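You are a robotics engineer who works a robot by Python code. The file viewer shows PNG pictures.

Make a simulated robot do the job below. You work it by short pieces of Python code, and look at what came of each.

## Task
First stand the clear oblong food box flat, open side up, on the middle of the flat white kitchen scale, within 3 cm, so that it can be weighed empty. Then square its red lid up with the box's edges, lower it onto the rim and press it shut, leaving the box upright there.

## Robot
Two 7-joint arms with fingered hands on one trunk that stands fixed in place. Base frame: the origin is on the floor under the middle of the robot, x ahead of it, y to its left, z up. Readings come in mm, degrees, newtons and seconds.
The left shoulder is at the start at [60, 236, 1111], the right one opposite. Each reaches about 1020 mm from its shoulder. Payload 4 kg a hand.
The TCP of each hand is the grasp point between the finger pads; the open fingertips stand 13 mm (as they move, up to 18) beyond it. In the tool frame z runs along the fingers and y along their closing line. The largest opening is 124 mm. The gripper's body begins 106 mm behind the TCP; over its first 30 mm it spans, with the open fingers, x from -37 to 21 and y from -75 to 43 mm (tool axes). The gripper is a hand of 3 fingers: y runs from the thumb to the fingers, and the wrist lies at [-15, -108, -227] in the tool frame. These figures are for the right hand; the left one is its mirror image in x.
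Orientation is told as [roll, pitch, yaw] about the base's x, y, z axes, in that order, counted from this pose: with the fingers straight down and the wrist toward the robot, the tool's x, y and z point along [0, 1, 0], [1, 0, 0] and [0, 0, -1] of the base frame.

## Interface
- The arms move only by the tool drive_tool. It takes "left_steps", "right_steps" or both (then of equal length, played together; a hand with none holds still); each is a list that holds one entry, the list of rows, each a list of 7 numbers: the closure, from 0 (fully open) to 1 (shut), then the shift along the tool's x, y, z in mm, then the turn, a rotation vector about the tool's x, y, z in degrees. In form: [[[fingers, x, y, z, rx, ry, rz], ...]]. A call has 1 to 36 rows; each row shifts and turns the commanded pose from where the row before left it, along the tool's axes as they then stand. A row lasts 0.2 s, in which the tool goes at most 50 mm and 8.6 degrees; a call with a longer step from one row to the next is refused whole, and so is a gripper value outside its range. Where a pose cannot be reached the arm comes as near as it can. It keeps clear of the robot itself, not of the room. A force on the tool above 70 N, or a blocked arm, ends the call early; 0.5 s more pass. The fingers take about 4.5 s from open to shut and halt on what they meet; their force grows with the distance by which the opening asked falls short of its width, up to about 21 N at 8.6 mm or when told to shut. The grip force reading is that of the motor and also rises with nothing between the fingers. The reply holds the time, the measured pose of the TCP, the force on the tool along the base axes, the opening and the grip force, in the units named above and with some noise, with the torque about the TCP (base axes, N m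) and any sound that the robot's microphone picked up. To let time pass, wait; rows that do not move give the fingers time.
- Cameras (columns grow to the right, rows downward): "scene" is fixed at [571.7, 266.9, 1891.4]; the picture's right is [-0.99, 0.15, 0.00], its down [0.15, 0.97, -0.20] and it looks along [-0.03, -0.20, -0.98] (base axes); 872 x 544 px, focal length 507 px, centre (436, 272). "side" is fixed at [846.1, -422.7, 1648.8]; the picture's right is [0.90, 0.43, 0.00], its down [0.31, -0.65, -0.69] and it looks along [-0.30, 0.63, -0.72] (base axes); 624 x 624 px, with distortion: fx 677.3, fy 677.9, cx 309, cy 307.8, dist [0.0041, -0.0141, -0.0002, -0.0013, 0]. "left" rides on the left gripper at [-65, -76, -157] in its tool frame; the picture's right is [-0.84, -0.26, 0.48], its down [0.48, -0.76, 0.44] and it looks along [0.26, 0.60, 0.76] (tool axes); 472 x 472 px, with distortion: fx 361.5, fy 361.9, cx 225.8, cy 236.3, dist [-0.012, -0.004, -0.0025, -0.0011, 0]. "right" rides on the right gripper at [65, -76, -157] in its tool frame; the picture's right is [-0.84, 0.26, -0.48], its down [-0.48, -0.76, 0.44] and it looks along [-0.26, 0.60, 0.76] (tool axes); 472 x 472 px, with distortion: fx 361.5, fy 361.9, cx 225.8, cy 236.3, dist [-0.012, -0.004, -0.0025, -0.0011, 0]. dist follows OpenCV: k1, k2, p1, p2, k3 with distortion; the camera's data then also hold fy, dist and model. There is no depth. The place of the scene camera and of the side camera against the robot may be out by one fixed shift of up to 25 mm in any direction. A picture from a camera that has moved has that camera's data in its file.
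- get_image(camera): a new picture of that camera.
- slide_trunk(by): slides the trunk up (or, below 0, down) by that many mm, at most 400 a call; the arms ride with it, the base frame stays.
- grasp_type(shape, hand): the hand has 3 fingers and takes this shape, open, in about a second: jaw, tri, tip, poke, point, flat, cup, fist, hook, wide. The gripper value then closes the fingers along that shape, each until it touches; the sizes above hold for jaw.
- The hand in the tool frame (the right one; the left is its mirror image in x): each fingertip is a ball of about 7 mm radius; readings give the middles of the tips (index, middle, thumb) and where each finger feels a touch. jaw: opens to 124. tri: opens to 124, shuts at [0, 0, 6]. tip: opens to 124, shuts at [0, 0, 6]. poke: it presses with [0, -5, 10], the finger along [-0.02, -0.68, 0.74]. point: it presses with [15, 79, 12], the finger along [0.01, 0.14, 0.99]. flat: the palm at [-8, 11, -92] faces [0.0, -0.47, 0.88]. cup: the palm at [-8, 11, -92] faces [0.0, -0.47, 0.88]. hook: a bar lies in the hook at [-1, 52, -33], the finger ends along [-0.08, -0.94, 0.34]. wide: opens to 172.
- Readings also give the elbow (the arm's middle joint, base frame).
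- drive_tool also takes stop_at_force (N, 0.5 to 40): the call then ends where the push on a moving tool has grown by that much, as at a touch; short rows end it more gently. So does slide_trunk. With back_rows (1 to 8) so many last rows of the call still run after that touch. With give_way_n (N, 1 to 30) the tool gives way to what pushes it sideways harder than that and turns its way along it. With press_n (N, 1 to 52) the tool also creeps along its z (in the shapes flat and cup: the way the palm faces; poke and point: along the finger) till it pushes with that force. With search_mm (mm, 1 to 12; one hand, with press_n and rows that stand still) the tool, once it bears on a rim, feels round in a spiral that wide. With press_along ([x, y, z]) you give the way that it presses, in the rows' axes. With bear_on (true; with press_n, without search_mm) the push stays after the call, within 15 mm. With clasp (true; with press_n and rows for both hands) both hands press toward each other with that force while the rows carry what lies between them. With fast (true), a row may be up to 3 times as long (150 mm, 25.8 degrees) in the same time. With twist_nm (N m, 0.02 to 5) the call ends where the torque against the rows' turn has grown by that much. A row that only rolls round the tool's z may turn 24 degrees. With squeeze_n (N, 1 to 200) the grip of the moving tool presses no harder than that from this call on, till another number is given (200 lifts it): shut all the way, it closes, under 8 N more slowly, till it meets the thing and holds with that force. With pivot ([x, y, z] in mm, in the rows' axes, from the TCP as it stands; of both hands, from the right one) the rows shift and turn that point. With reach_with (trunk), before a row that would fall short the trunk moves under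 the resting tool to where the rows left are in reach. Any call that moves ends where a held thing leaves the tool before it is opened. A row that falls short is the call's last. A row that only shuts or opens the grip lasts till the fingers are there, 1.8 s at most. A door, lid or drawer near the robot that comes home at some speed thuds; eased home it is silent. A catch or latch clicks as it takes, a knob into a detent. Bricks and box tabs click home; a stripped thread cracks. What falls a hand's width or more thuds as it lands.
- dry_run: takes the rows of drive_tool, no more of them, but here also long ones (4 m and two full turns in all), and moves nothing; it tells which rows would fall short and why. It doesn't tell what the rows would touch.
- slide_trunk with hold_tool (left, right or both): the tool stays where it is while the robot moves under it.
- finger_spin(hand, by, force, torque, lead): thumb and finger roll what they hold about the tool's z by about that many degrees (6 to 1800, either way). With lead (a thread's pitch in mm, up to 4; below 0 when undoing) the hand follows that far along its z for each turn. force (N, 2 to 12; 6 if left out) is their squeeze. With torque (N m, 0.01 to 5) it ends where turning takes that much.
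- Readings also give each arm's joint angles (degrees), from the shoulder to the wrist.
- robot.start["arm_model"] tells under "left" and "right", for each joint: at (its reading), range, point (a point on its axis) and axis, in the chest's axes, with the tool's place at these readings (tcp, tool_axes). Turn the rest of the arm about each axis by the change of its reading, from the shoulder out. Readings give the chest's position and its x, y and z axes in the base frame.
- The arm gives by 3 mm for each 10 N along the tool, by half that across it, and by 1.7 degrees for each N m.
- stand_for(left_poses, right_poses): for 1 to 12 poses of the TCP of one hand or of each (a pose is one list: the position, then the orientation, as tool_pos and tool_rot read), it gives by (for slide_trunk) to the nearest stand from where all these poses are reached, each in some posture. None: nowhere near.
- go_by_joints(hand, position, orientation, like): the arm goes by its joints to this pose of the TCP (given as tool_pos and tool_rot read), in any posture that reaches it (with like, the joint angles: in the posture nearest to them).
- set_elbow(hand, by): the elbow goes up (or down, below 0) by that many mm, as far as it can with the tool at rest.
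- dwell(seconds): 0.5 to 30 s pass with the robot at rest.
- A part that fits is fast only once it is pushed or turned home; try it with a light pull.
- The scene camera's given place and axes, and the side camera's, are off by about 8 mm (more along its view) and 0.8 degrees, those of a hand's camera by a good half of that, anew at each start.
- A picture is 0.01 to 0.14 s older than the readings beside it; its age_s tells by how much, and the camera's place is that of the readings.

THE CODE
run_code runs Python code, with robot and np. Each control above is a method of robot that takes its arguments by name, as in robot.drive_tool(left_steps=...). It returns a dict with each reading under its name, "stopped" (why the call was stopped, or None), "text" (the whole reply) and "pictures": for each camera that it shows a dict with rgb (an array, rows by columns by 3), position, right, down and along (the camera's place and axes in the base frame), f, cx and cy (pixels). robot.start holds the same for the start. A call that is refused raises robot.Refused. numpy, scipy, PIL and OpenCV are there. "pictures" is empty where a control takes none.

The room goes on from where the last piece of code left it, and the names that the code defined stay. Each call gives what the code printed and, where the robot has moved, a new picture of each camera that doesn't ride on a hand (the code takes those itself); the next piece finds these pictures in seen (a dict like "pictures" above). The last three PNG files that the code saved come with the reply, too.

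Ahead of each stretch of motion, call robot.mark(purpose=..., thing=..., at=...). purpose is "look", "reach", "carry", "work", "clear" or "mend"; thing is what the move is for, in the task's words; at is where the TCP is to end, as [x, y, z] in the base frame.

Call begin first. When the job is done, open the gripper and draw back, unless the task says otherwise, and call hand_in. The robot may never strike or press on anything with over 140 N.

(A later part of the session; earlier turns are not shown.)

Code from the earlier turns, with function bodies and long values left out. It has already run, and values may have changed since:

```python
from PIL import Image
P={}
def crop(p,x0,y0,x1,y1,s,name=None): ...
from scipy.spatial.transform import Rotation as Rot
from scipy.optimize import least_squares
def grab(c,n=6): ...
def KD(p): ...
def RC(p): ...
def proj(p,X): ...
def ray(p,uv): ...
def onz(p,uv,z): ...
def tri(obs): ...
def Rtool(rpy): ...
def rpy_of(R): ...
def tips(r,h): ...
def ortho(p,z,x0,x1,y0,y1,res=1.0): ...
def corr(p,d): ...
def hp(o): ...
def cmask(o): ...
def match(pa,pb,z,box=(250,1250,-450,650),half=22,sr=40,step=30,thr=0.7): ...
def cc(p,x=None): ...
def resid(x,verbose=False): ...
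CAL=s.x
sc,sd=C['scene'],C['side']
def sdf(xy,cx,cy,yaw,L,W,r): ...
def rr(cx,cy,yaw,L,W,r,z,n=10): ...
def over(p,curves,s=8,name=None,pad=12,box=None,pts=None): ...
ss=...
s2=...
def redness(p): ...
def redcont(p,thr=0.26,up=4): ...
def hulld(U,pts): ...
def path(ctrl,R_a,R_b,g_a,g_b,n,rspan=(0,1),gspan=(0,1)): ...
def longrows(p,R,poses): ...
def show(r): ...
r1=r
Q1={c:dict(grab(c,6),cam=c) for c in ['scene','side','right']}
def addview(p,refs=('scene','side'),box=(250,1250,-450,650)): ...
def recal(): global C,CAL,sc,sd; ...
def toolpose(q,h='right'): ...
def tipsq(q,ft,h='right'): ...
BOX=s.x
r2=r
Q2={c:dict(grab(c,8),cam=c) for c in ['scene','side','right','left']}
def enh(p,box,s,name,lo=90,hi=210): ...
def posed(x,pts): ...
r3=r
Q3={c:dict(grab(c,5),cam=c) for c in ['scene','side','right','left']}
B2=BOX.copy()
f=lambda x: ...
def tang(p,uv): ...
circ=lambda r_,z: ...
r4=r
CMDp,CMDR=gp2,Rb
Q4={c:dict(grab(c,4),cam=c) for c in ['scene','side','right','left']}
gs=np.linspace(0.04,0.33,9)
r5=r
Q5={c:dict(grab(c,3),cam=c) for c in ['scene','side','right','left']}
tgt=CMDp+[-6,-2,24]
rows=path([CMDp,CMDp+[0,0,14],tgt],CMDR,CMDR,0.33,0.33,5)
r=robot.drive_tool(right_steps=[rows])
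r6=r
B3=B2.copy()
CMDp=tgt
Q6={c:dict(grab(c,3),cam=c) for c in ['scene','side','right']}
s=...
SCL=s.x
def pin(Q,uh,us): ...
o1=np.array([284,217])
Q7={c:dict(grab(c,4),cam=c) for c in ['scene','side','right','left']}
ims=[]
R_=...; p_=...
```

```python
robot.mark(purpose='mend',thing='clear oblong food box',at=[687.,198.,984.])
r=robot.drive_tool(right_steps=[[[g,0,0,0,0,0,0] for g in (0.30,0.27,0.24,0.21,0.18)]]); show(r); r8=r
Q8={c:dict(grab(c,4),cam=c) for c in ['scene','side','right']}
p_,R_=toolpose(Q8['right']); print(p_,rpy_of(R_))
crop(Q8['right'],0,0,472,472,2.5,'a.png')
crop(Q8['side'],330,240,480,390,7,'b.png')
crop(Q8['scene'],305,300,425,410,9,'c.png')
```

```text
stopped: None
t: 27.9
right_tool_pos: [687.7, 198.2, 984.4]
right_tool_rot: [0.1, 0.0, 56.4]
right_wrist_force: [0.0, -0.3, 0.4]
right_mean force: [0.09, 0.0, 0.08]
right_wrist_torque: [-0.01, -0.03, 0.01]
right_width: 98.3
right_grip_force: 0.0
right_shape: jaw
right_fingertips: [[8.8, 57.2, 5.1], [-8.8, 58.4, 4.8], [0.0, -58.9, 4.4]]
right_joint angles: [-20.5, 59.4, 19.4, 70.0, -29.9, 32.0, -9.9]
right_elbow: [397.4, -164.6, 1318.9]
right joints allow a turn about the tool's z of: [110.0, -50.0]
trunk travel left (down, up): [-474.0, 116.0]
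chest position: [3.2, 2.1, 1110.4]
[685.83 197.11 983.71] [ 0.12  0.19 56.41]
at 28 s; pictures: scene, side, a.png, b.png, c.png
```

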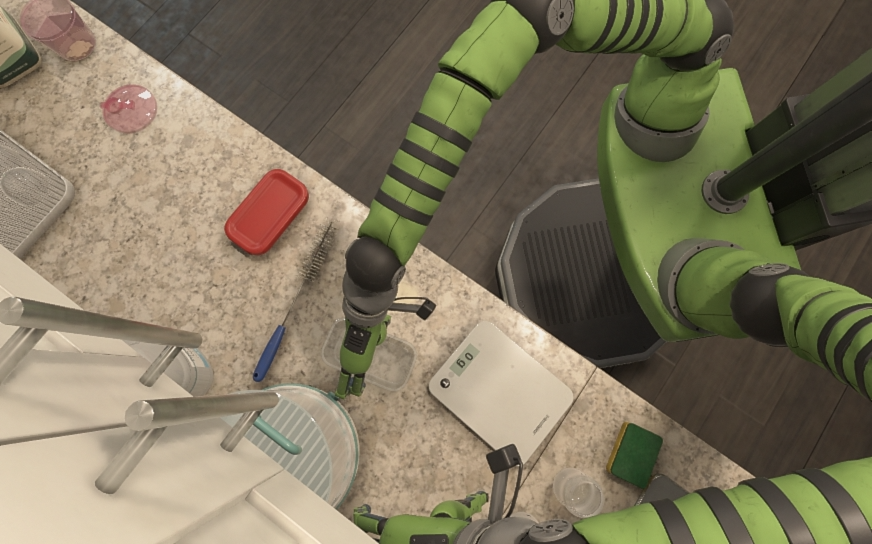

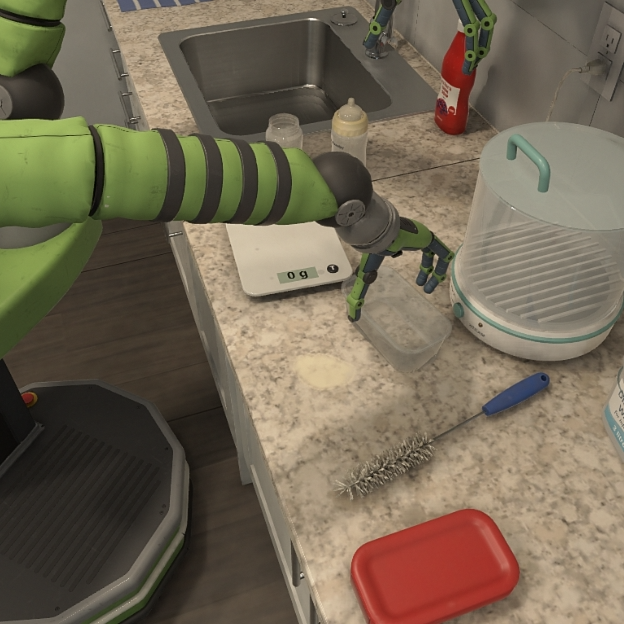

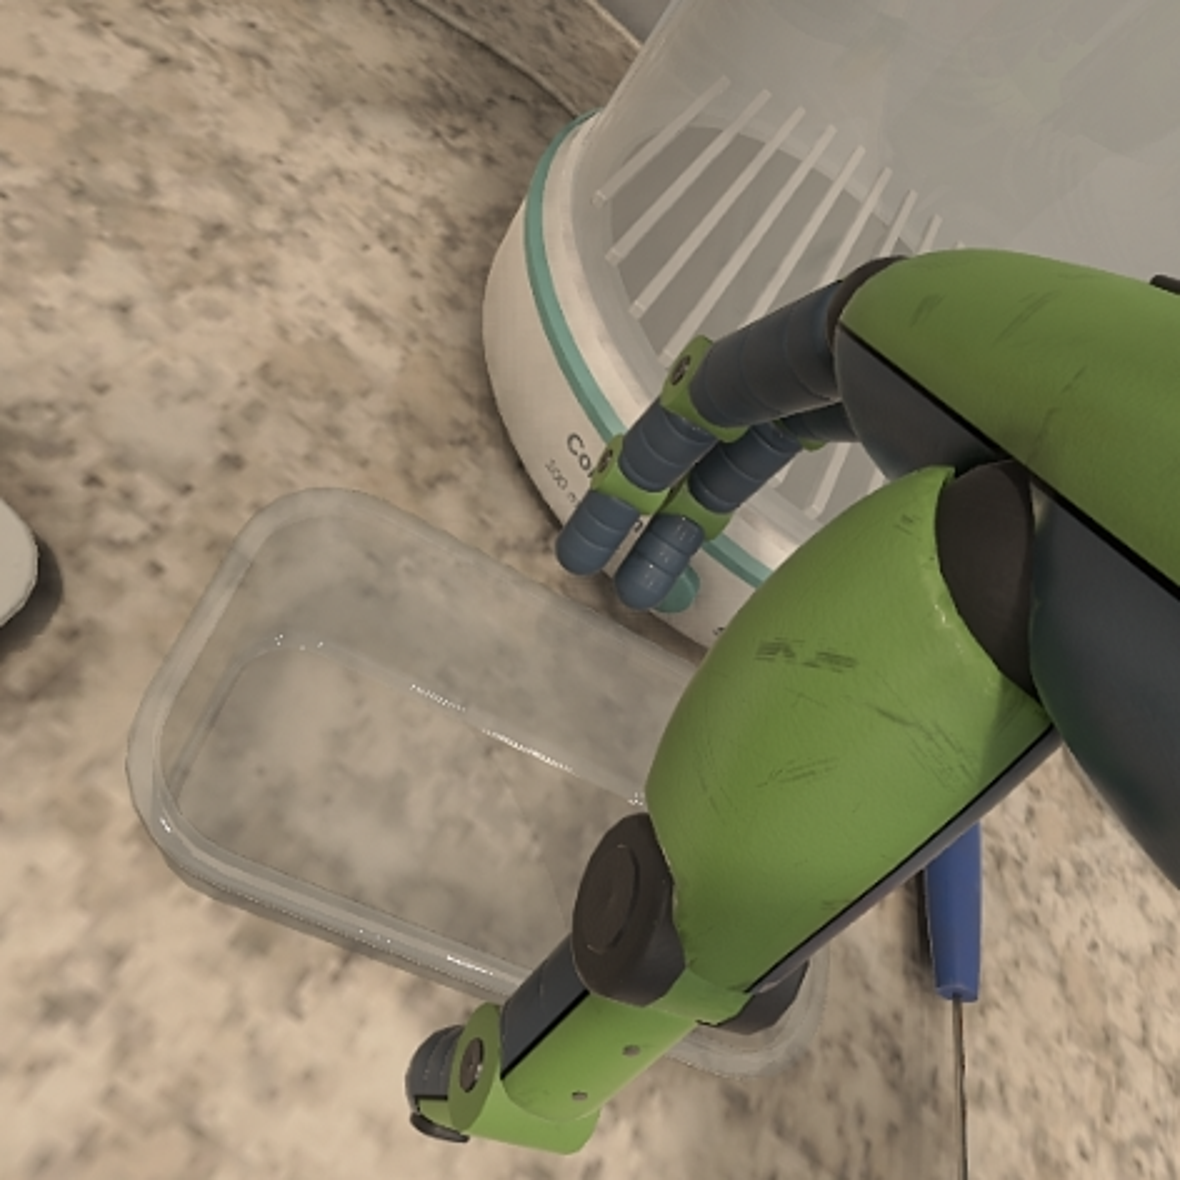

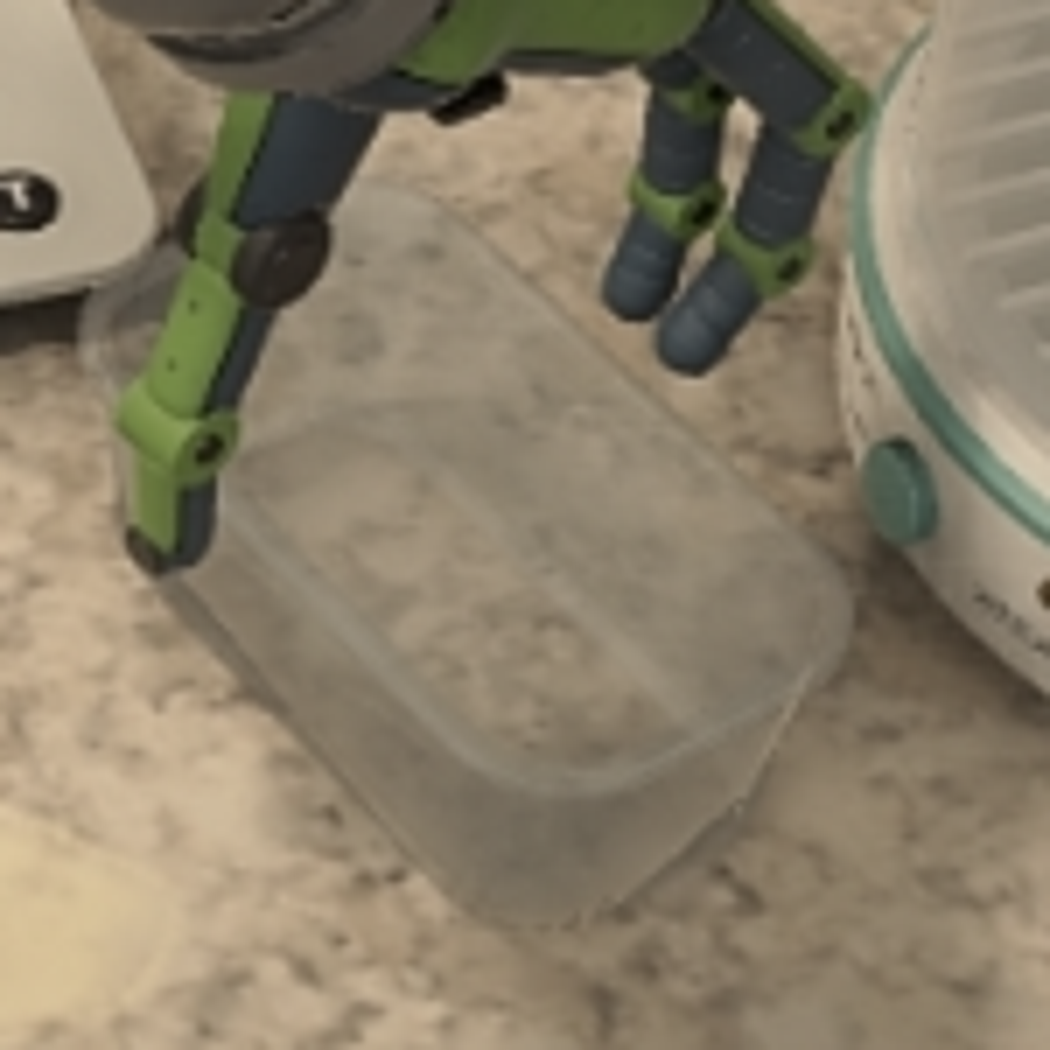

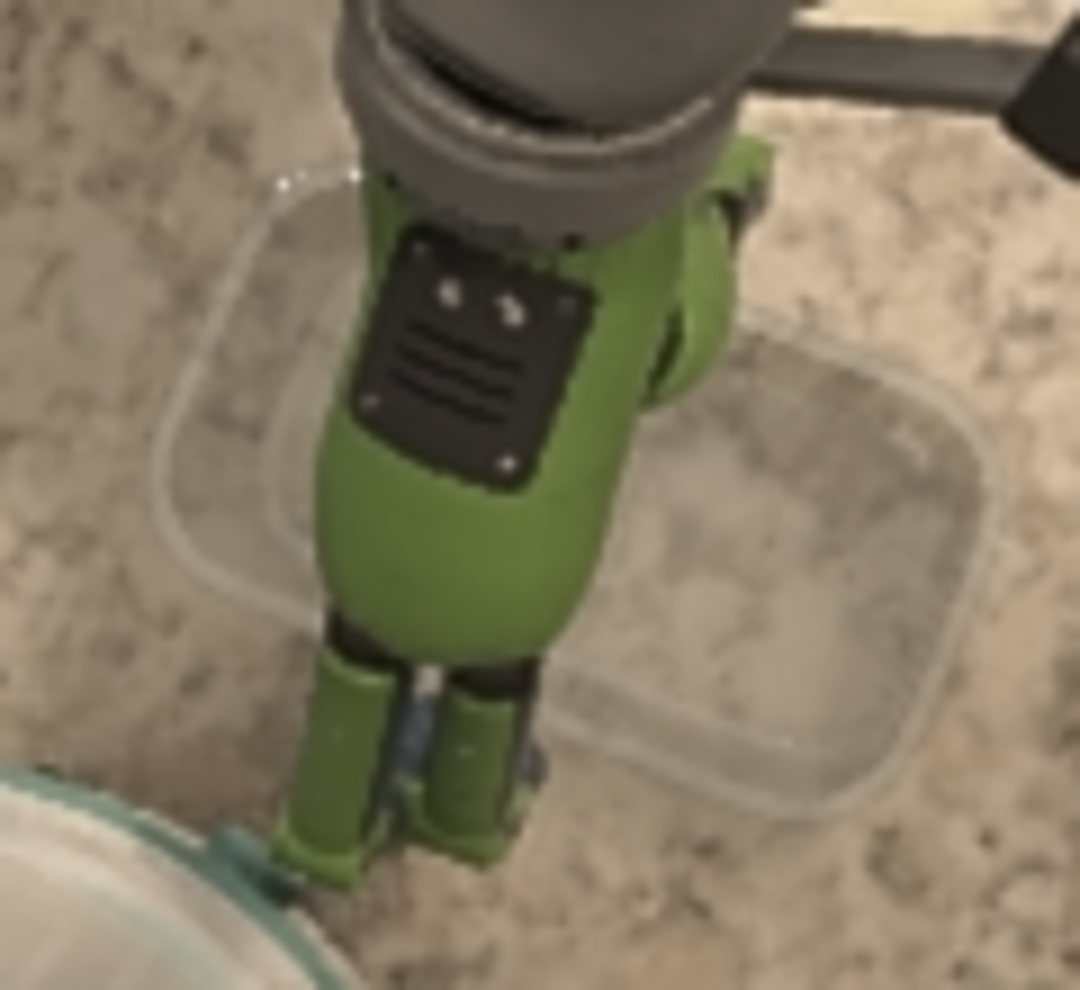

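```python
def uncc(h):
    d=CAL[18:24]; R=Rot.from_rotvec(d[3:],degrees=True).as_matrix()@RC(h); q=dict(h)
    q['right'],q['down'],q['along']=R; q['position']=h['position']-d[:3]@R; return q
def locate(q,verbose=True):
    h=cc(q); W=[];U=[]
    for a in ['scene','side']:
        ua,ub=match(cc(P[a]),h,CAL[24],box=(250,1250,-450,750),half=16,sr=8,step=14,thr=0.8)
        if len(ua): W.append(onz(cc(P[a]),ua,CAL[24])); U.append(ub)
    W=np.vstack(W);U=np.vstack(U)
    f=lambda d:np.r_[((onz(corr(h,d),U,CAL[24])-W)[:,:2]/0.3).ravel(),d[:3]/1.0,d[3:]/0.1]
    s=least_squares(f,np.zeros(6),loss='soft_l1'); h=corr(h,s.x)
    p_,R_=toolpose(uncc(h))
    if verbose: print('n',len(W),'d',s.x,'res',np.median(abs(s.fun))*0.3,'tool',p_,rpy_of(R_))
    return h,p_,R_
for Q,rq in [(Q1,r1),(Q3,r3),(Q4,r4),(Q5,r5),(Q8,r8)]:
    h8,p8,R8=locate(Q['right']); print('   reading',rq['right_tool_pos'],rq['right_tool_rot'])
ph=np.array([(335,487),(410,512),(520,572),(660,647),(255,518),(190,620),(138,715),(127,765),(150,832),(730,1076),(790,1060),(822,1010)])/2.5
ps=np.array([(350,168),(270,200),(205,330),(150,480),(185,565),(280,622),(600,742),(800,822),(895,775),(955,640),(1003,490),(960,402),(800,322)])/9+[305,300]
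pd=np.array([(380,182),(470,232),(620,368),(780,515),(853,610),(820,685),(700,750),(570,798),(460,765),(330,630),(78,335),(130,262)])/7+[330,240]
def fitbox(obs,x0,z,free=False):
    def f(x):
        sh=x[3:6] if free else BOX[3:6]; zz=x[6] if free else z
        X=np.vstack([rr(*x[:3],*sh,zz),rr(*x[:3],*sh,zz-4.5)])
        return np.concatenate([hulld(proj(p,X),u)/w for p,u,w in obs])
    s=least_squares(f,np.r_[x0,BOX[3:6],z] if free else x0); print('box',s.x,s.fun.std()); return s.x
B4=fitbox([(h8,ph,0.8),(sc,ps,0.4),(sd,pd,0.5)],[690,198,-32],971.3,True)
def Rlean(yaw,th): return Rtool([0,-th,yaw])
TH=14; yaw4=B4[2]+90; u4=np.array([np.cos(np.radians(yaw4)),np.sin(np.radians(yaw4)),0])
gp4=np.r_[B4[:2],B4[6]-23]-4.5*u4; R4=Rlean(yaw4,TH); print(gp4,R4[:,2])
rows=path([p8,[gp4[0],gp4[1],983],gp4],R8,R4,0,0,9,rspan=(0,0.8))
rows=[[0,0,0,0,0,0,0]]+rows
print(robot.dry_run(right_steps=[rows])['text'])
print(robot.dry_run(right_steps=[longrows(p8,R8,[list(gp4)+[0,-TH,yaw4],[680,200,1000,0,-TH,yaw4],[469,298,1000,0,-TH,40],[469,298,966,0,-TH,40]])])['text'])
```

```text
n 366 d [-0.02 -0.26  0.13 -0.03  0.   -0.01] res 0.0591447964977192 tool [ 700.27  175.44 1017.19] [ 0.05  0.19 59.64]
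   reading [701.2, 177.8, 1017.5] [0.0, 0.2, 59.6]
n 249 d [ 0.52 -0.26 -0.95 -0.03  0.02  0.06] res 0.06078145988649908 tool [702.59 171.42 992.19] [-0.08 -0.24 60.1 ]
   reading [704.0, 173.4, 991.7] [-0.2, -0.2, 60.2]
n 177 d [ 1.2   0.79 -0.59 -0.    0.07  0.08] res 0.06278601278827978 tool [683.76 197.03 960.22] [ 0.12  0.18 56.36]
   reading [685.4, 197.7, 959.6] [0.1, 0.1, 56.4]
n 161 d [ 0.68  0.5  -0.23 -0.01  0.    0.05] res 0.07168517332357283 tool [690.53 197.43 961.17] [ 0.13  0.36 56.36]
   reading [692.0, 198.0, 961.5] [0.1, 0.2, 56.4]
n 239 d [-0.3   0.19 -1.05  0.01  0.08  0.06] res 0.05759964594523126 tool [685.18 196.61 984.4 ] [ 0.1   0.13 56.33]
   reading [687.7, 198.2, 984.4] [0.1, 0.0, 56.4]
box [692.2  198.38 -31.08 160.23  88.8   25.01 969.52] 0.980542302795554
[689.87 194.53 946.52] [ 0.12  0.21 -0.97]
rows 9 max step 6.5 3.0
every row is in reach
right fingertips at the last pose, as now bent (base frame): [[713.0, 249.0, 955.0], [728.0, 241.0, 956.0], [662.0, 148.0, 928.0]]
every row is in reach
right fingertips at the last pose, as now bent (base frame): [[508.0, 342.0, 975.0], [520.0, 330.0, 975.0], [427.0, 263.0, 947.0]]
at 28 s; pictures: scene, side
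```

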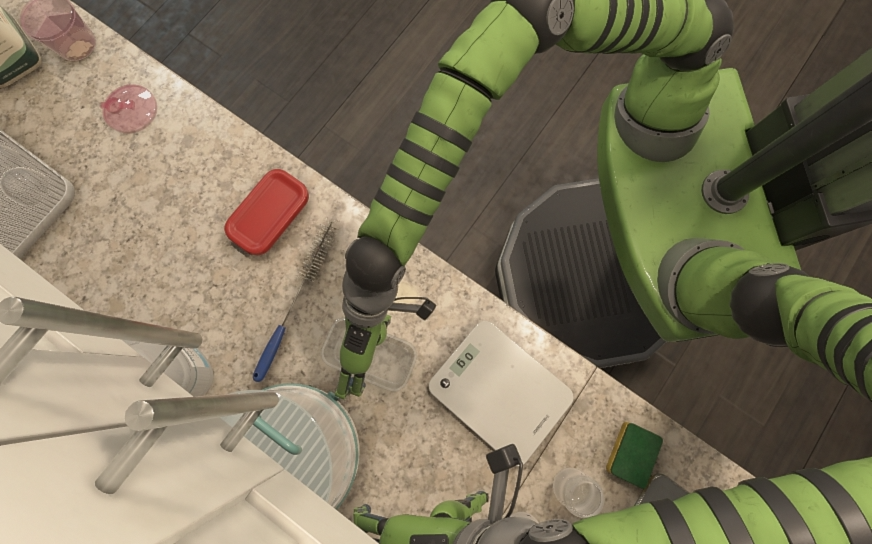

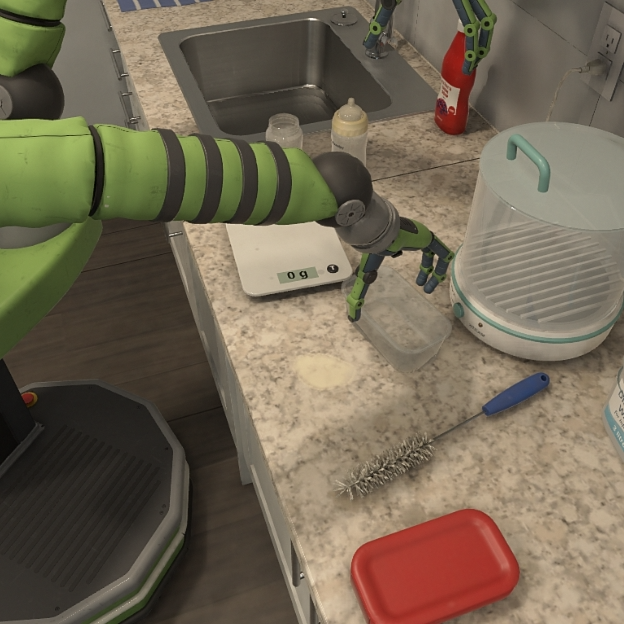

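```python
gp4[2]=947.3
rows=[[0,0,0,0,0,0,0]]+path([p8,[gp4[0],gp4[1],983],gp4],R8,R4,0,0,9,rspan=(0,0.8))
robot.mark(purpose='mend',thing='clear oblong food box',at=gp4.tolist())
r=robot.drive_tool(right_steps=[rows],stop_at_force=3); show(r)
CMDp,CMDR=gp4,R4
if r['stopped'] is None and 'right_touch' not in r:
    r=robot.drive_tool(right_steps=[[[float(g),0,0,0,0,0,0] for g in np.linspace(0.04,0.32,8)]],squeeze_n=6); show(r)
r9=r
Q9={c:dict(grab(c,3),cam=c) for c in ['scene','side','right']}
h9,p9,R9=locate(Q9['right']); print(CMDp)
over(h9,[rr(*B4[:7])],2.5,'a.png',box=(0,0,472,472),pts=p9+np.array(r['right_fingertips'])@R9.T)
over(cc(Q9['side']),[rr(*B4[:7])],7,'b.png',box=(330,250,480,400))
```

```text
rows 9 max step 6.3 3.0
stopped: None
t: 31.0
right_tool_pos: [690.6, 196.7, 947.6]
right_tool_rot: [0.0, -13.9, 58.9]
right_wrist_force: [0.2, -1.3, 0.2]
right_wrist_torque: [-0.01, 0.02, -0.02]
right_width: 120.0
right_grip_force: 0.1
right_shape: jaw
right_fingertips: [[7.8, 68.8, 5.0], [-8.7, 68.9, 5.3], [0.3, -69.2, 1.3]]
right_joint angles: [-11.7, 59.1, 23.6, 82.6, -31.7, 9.4, -15.3]
right_elbow: [409.7, -211.6, 1302.9]
right joints allow a turn about the tool's z of: [150.0, -80.0]
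trunk travel left (down, up): [-474.0, 116.0]
chest position: [3.2, 1.9, 1110.4]
stopped: None
t: 34.7
right_tool_pos: [689.6, 196.3, 946.7]
right_tool_rot: [0.0, -13.9, 58.9]
right_wrist_force: [-0.6, 0.3, -0.1]
right_mean force: [0.03, -0.04, -0.05]
right_wrist_torque: [-0.02, 0.01, 0.01]
right_width: 94.3
right_grip_force: 6.2
right_shape: jaw
right_fingertips: [[7.8, 56.1, 5.1], [-9.4, 53.8, 4.1], [-0.2, -54.8, 5.1]]
right_touch: [[9.4, 56.4, -4.9], [-8.7, 52.9, -1.8], [2.9, -31.0, -31.8]]
right_joint angles: [-11.8, 59.1, 23.5, 82.6, -31.7, 9.4, -15.3]
right_elbow: [409.6, -210.7, 1303.7]
right joints allow a turn about the tool's z of: [150.0, -80.0]
trunk travel left (down, up): [-474.0, 116.0]
chest position: [3.2, 1.9, 1110.4]
n 217 d [ 1.42 -1.01 -1.39 -0.06  0.01 -0.04] res 0.08272992988119655 tool [689.45 195.08 946.75] [  0.02 -13.87  58.98]
[689.87 194.53 947.3 ]
at 35 s; pictures: scene, side, a.png, b.png
```

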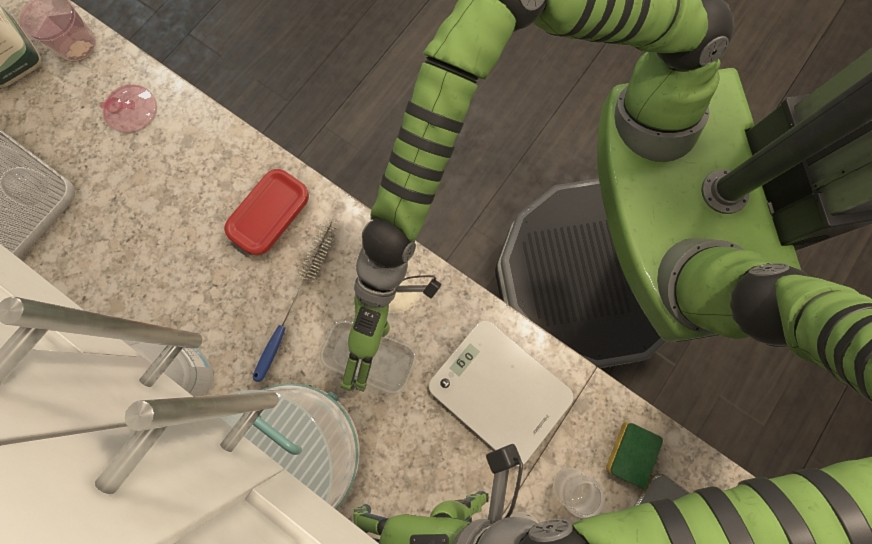

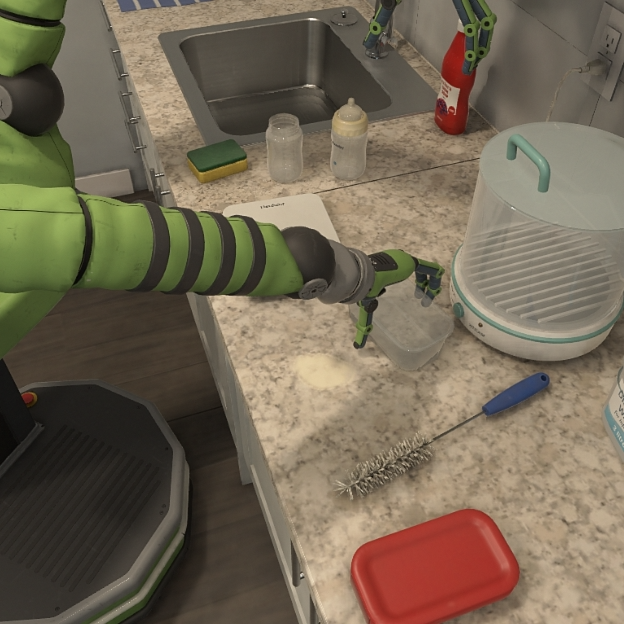

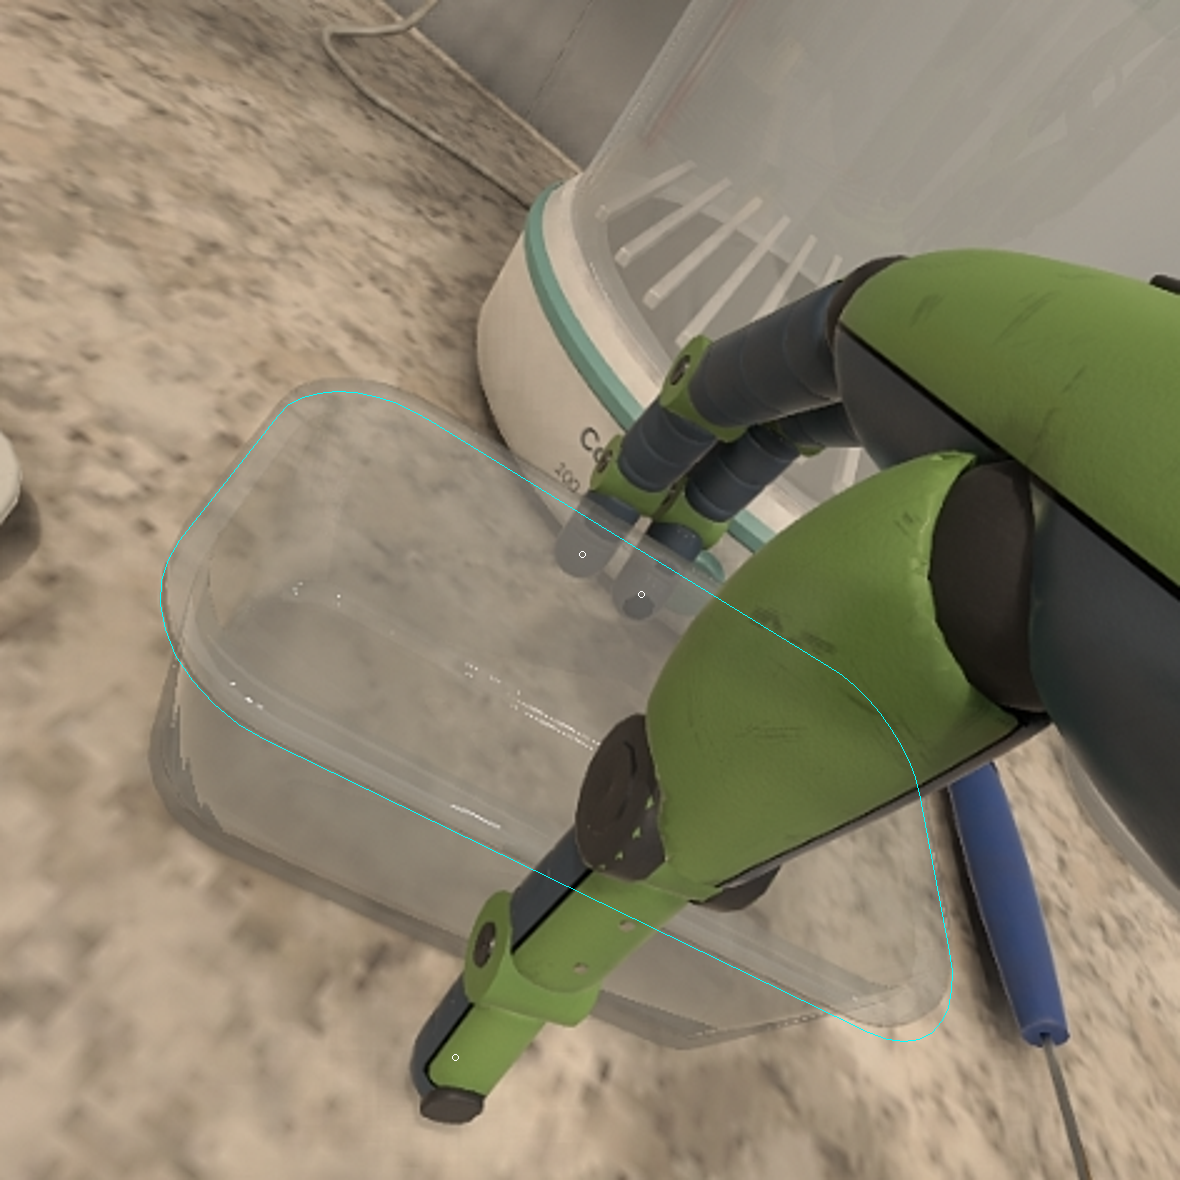

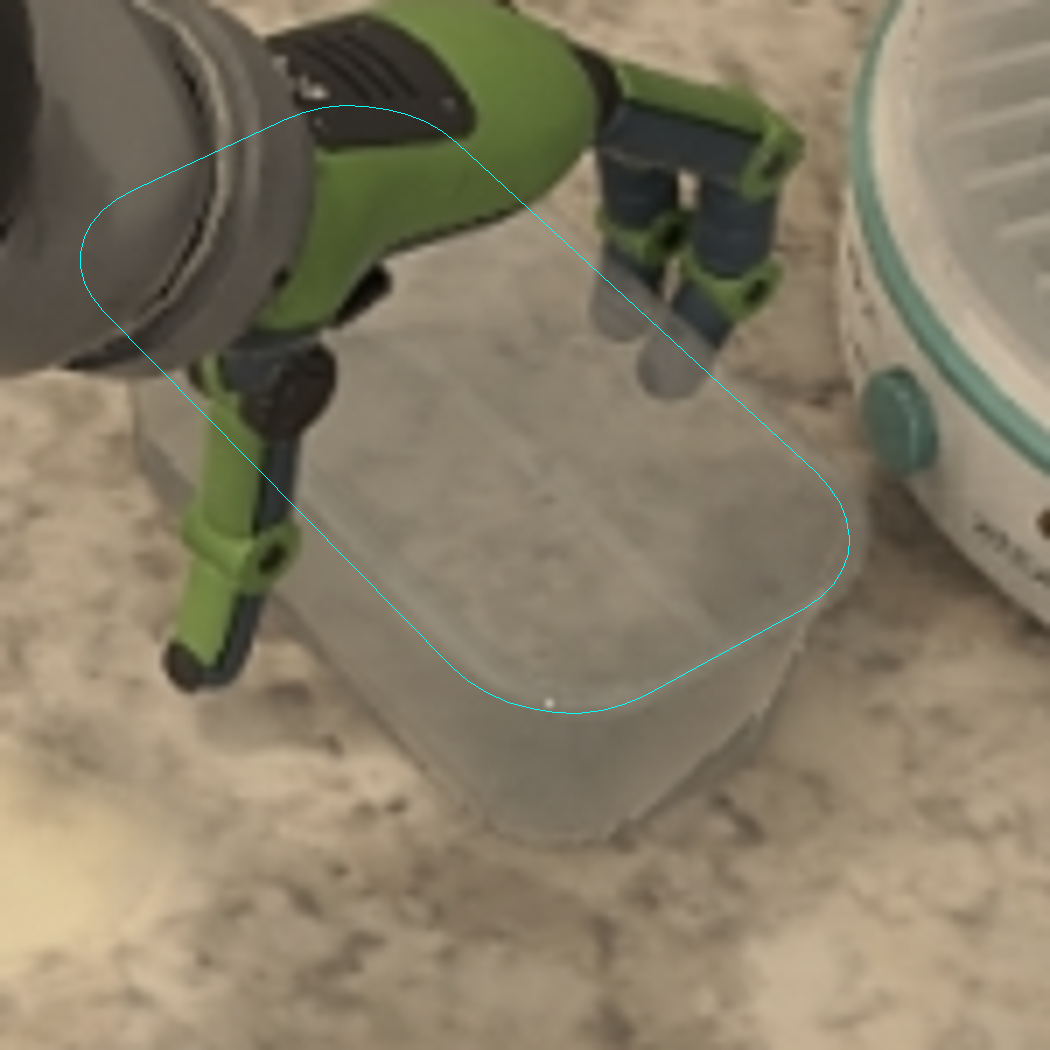

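```python
robot.mark(purpose='carry',thing='clear oblong food box',at=[466.,296.,966.])
tgt=CMDp+[-12,0,36]
rows=path([CMDp,CMDp+[0,0,24],tgt],CMDR,CMDR,0.32,0.32,6)
r=robot.drive_tool(right_steps=[rows]); show(r); r10=r
CMDp=tgt
Q10={c:dict(grab(c,2),cam=c) for c in ['right','scene','side']}
h10,p10,R10=locate(Q10['right']); print(CMDp)
B5=B4.copy(); B5[:2]+=(p10-p9)[:2]+3.5*u4[:2]; B5[6]+=(p10-p9)[2]
over(h10,[rr(*B5[:7])],2.5,'a.png',box=(0,0,472,472))
over(cc(Q10['side']),[rr(*B5[:7])],7,'b.png',box=(320,230,470,380))
over(cc(Q10['scene']),[rr(*B5[:7])],9,'c.png',box=(310,300,430,410))
```

```text
rows 6 max step 9.4 0.0
stopped: None
t: 36.3
right_tool_pos: [679.4, 195.4, 983.4]
right_tool_rot: [-0.1, -14.0, 58.9]
right_wrist_force: [0.1, 0.3, -1.4]
right_wrist_torque: [-0.02, -0.01, 0.04]
right_width: 94.4
right_grip_force: 5.9
right_shape: jaw
right_fingertips: [[7.8, 56.1, 5.1], [-9.4, 53.8, 4.1], [0.2, -54.0, 5.8]]
right_touch: [[9.1, 55.8, -5.8], [-8.4, 52.6, -2.6], [3.8, -30.3, -31.9]]
right_joint angles: [-12.8, 55.0, 23.8, 84.6, -30.7, 11.1, -14.0]
right_elbow: [394.3, -214.4, 1328.7]
right joints allow a turn about the tool's z of: [150.0, -80.0]
trunk travel left (down, up): [-474.0, 116.0]
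chest position: [3.1, 1.9, 1110.4]
n 232 d [ 0.52  0.17 -0.57  0.    0.01  0.07] res 0.06389629659781804 tool [678.14 194.17 983.52] [ -0.01 -13.97  58.98]
[677.87 194.53 983.3 ]
at 36 s; pictures: scene, side, a.png, b.png, c.png
```

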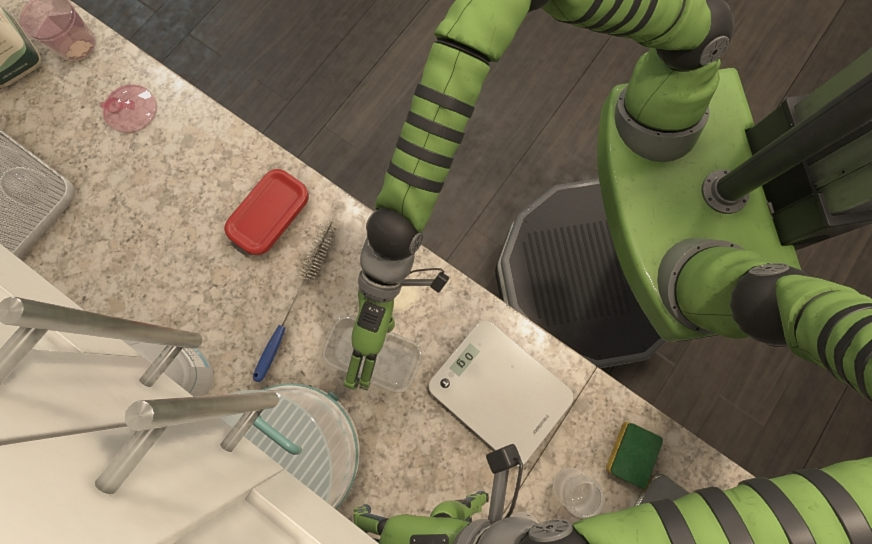

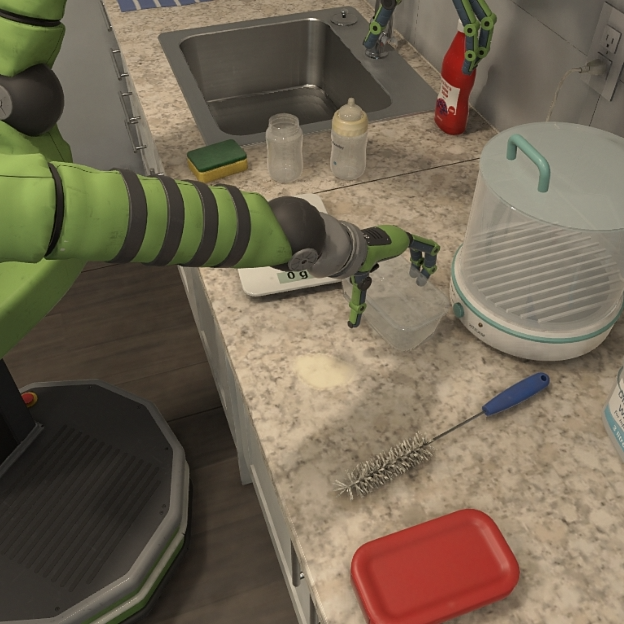

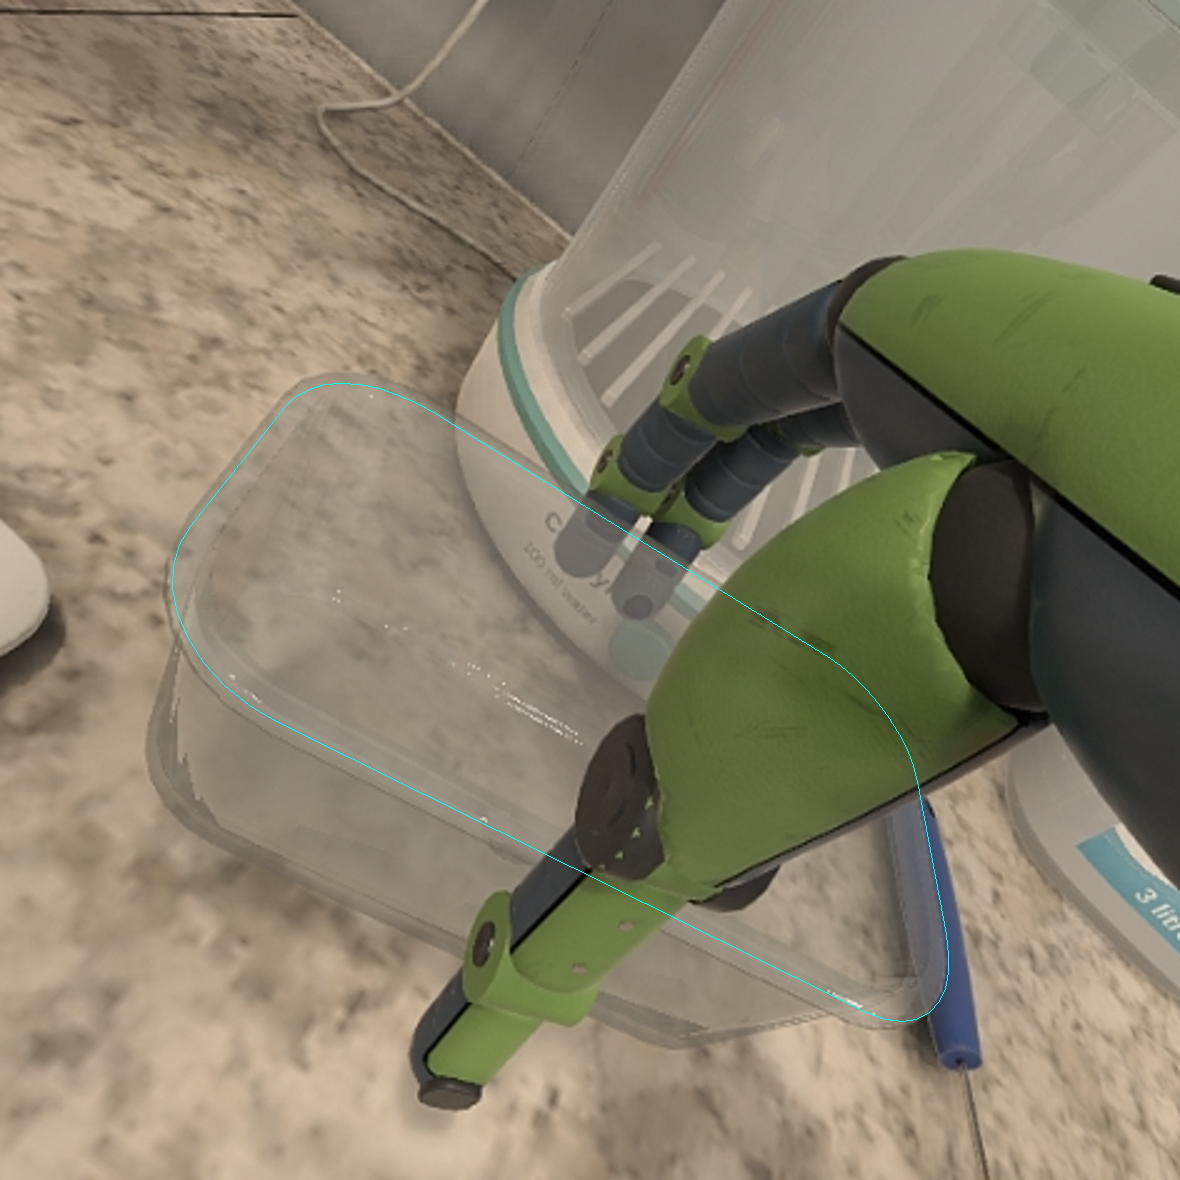

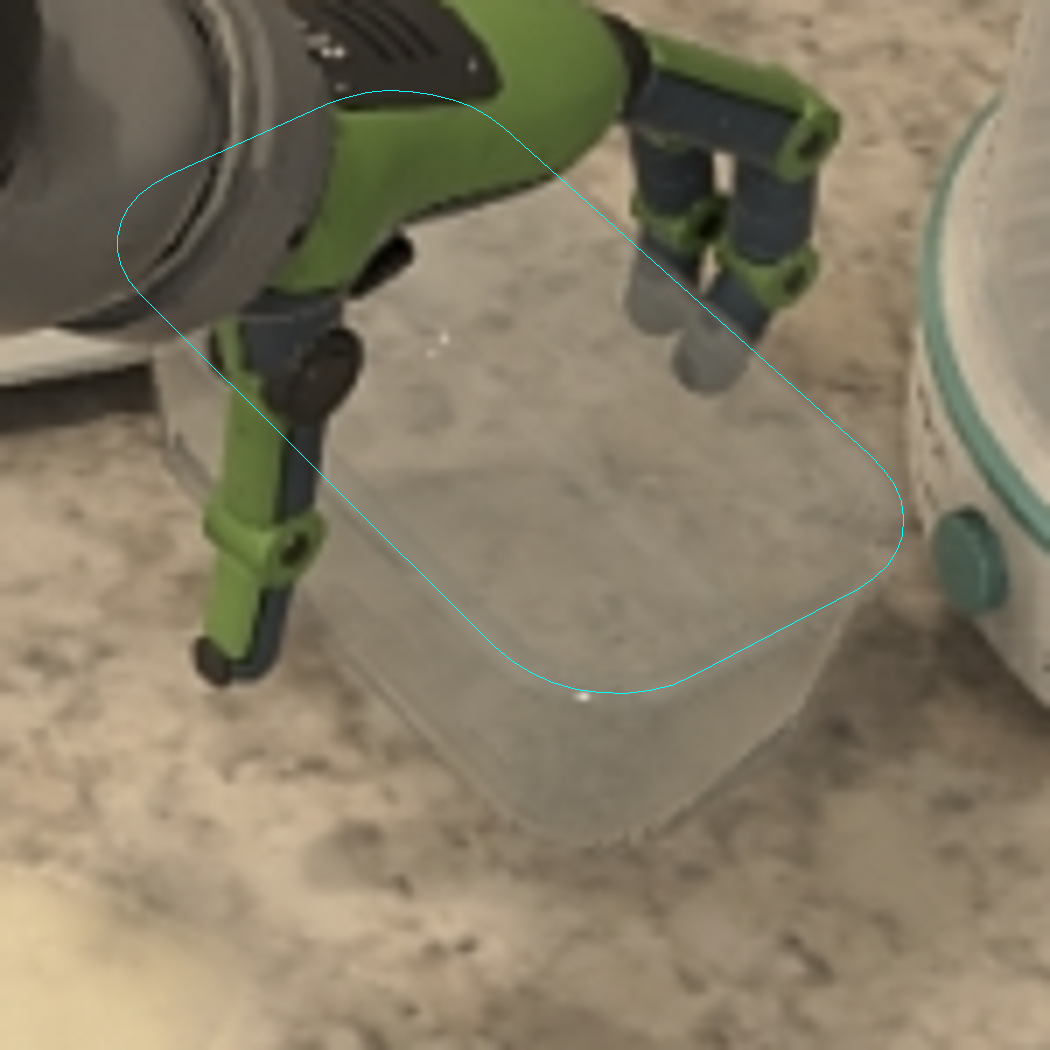

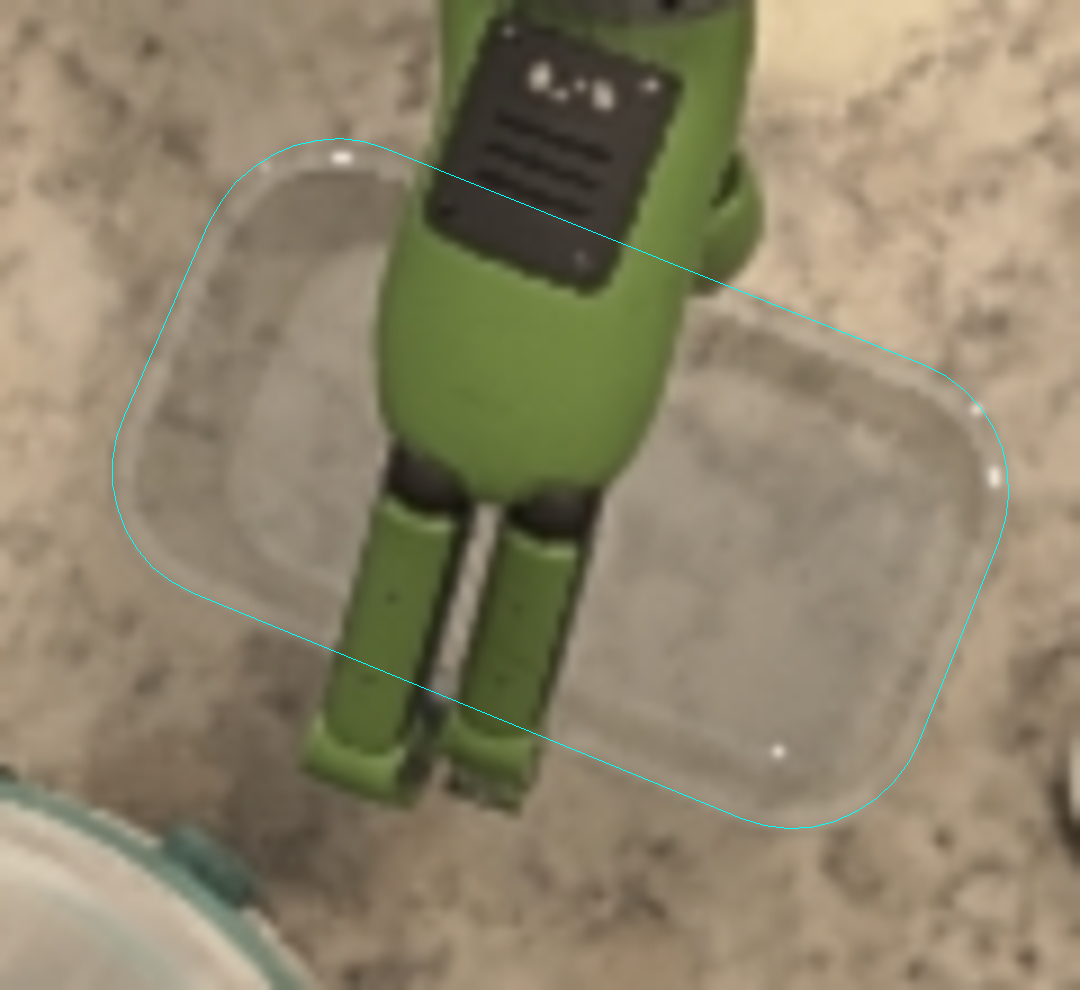

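```python
yawS=40.; uS=np.array([np.cos(np.radians(yawS)),np.sin(np.radians(yawS)),0])
place=np.array([471.3,300.2,965.3])-8*uS; RS=Rlean(yawS,TH)
hov=place+[0,0,7]
rows=path([CMDp,CMDp+[-50,20,22],place+[0,0,45],hov],CMDR,RS,0.32,0.32,14,rspan=(0,0.85))
d=robot.dry_run(right_steps=[rows])['text']; print(d); assert 'every row is in reach' in d
robot.mark(purpose='carry',thing='clear oblong food box',at=place.tolist())
r=robot.drive_tool(right_steps=[rows]); show(r)
CMDp,CMDR=hov,RS
if r['stopped'] is None:
    dz=(RS.T@[0,0,-1.5]).tolist()
    r=robot.drive_tool(right_steps=[[[0.32]+dz+[0,0,0]]*6],stop_at_force=2); show(r)
r11=r
Q11={c:dict(grab(c,2),cam=c) for c in ['right','scene','side']}
h11,p11,R11=locate(Q11['right']); print(place)
B6=B4.copy(); B6[:3]=[471.3,300.2,-50]; B6[6]=B4[6]+18.5
over(h11,[rr(*B6[:7]),rr(*SCL)],2.5,'a.png',box=(0,0,472,472))
over(cc(Q11['side']),[rr(*B6[:7])],6,'b.png',box=(200,140,370,310))
```

```text
rows 14 max step 27.1 2.4
every row is in reach
right fingertips at the last pose, as now bent (base frame): [[504.0, 339.0, 981.0], [513.0, 324.0, 980.0], [427.0, 264.0, 953.0]]
stopped: None
t: 39.6
right_tool_pos: [467.7, 294.2, 973.2]
right_tool_rot: [0.1, -14.0, 40.0]
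right_wrist_force: [-0.2, -0.1, -1.3]
right_wrist_torque: [0.01, 0.0, 0.0]
right_width: 93.4
right_grip_force: 6.4
right_shape: jaw
right_fingertips: [[7.8, 55.7, 3.5], [-9.3, 53.9, 4.0], [0.6, -56.4, 4.8]]
right_touch: [[7.6, 56.5, -5.6], [-8.8, 52.2, -1.5], [3.5, -30.3, -32.0]]
right_joint angles: [-80.0, 54.0, -32.9, 109.0, 2.8, -9.7, 16.9]
right_elbow: [140.6, 4.0, 1418.9]
right joints allow a turn about the tool's z of: [20.0, -220.0]
trunk travel left (down, up): [-474.0, 116.0]
chest position: [1.7, 2.0, 1111.2]
stopped: stopped in row 6 (right hand): the force on the tool changed by as much as was asked; the commanded pose now lies on the row's line, as far along as the tool got
t: 41.5
right_tool_pos: [466.5, 297.1, 965.5]
right_tool_rot: [0.1, -13.9, 40.0]
right_wrist_force: [0.8, 0.2, 1.0]
right_wrist_torque: [-0.01, 0.07, -0.01]
right_width: 95.7
right_grip_force: 5.7
right_shape: jaw
right_fingertips: [[8.4, 56.9, 4.9], [-8.5, 55.2, 4.1], [0.1, -52.6, 6.6]]
right_touch: [[7.3, 56.8, -6.0], [-9.2, 52.4, -1.5], [2.6, -30.0, -32.1]]
right_joint angles: [-80.0, 54.9, -32.6, 108.9, 3.1, -10.4, 17.1]
right_elbow: [141.5, 7.9, 1412.9]
right joints allow a turn about the tool's z of: [20.0, -220.0]
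trunk travel left (down, up): [-474.0, 116.0]
chest position: [1.6, 2.0, 1111.1]
stopped in row 6 (right hand): the force on the tool changed by as much as was asked; the commanded pose now lies on the row's line, as far along as the tool got
n 200 d [-0.69  0.96  0.4   0.06  0.03 -0.06] res 0.0818505054659653 tool [465.27 295.14 964.23] [  0.17 -13.97  39.91]
[465.17 295.06 965.3 ]
at 42 s; pictures: scene, side, a.png, b.png
```

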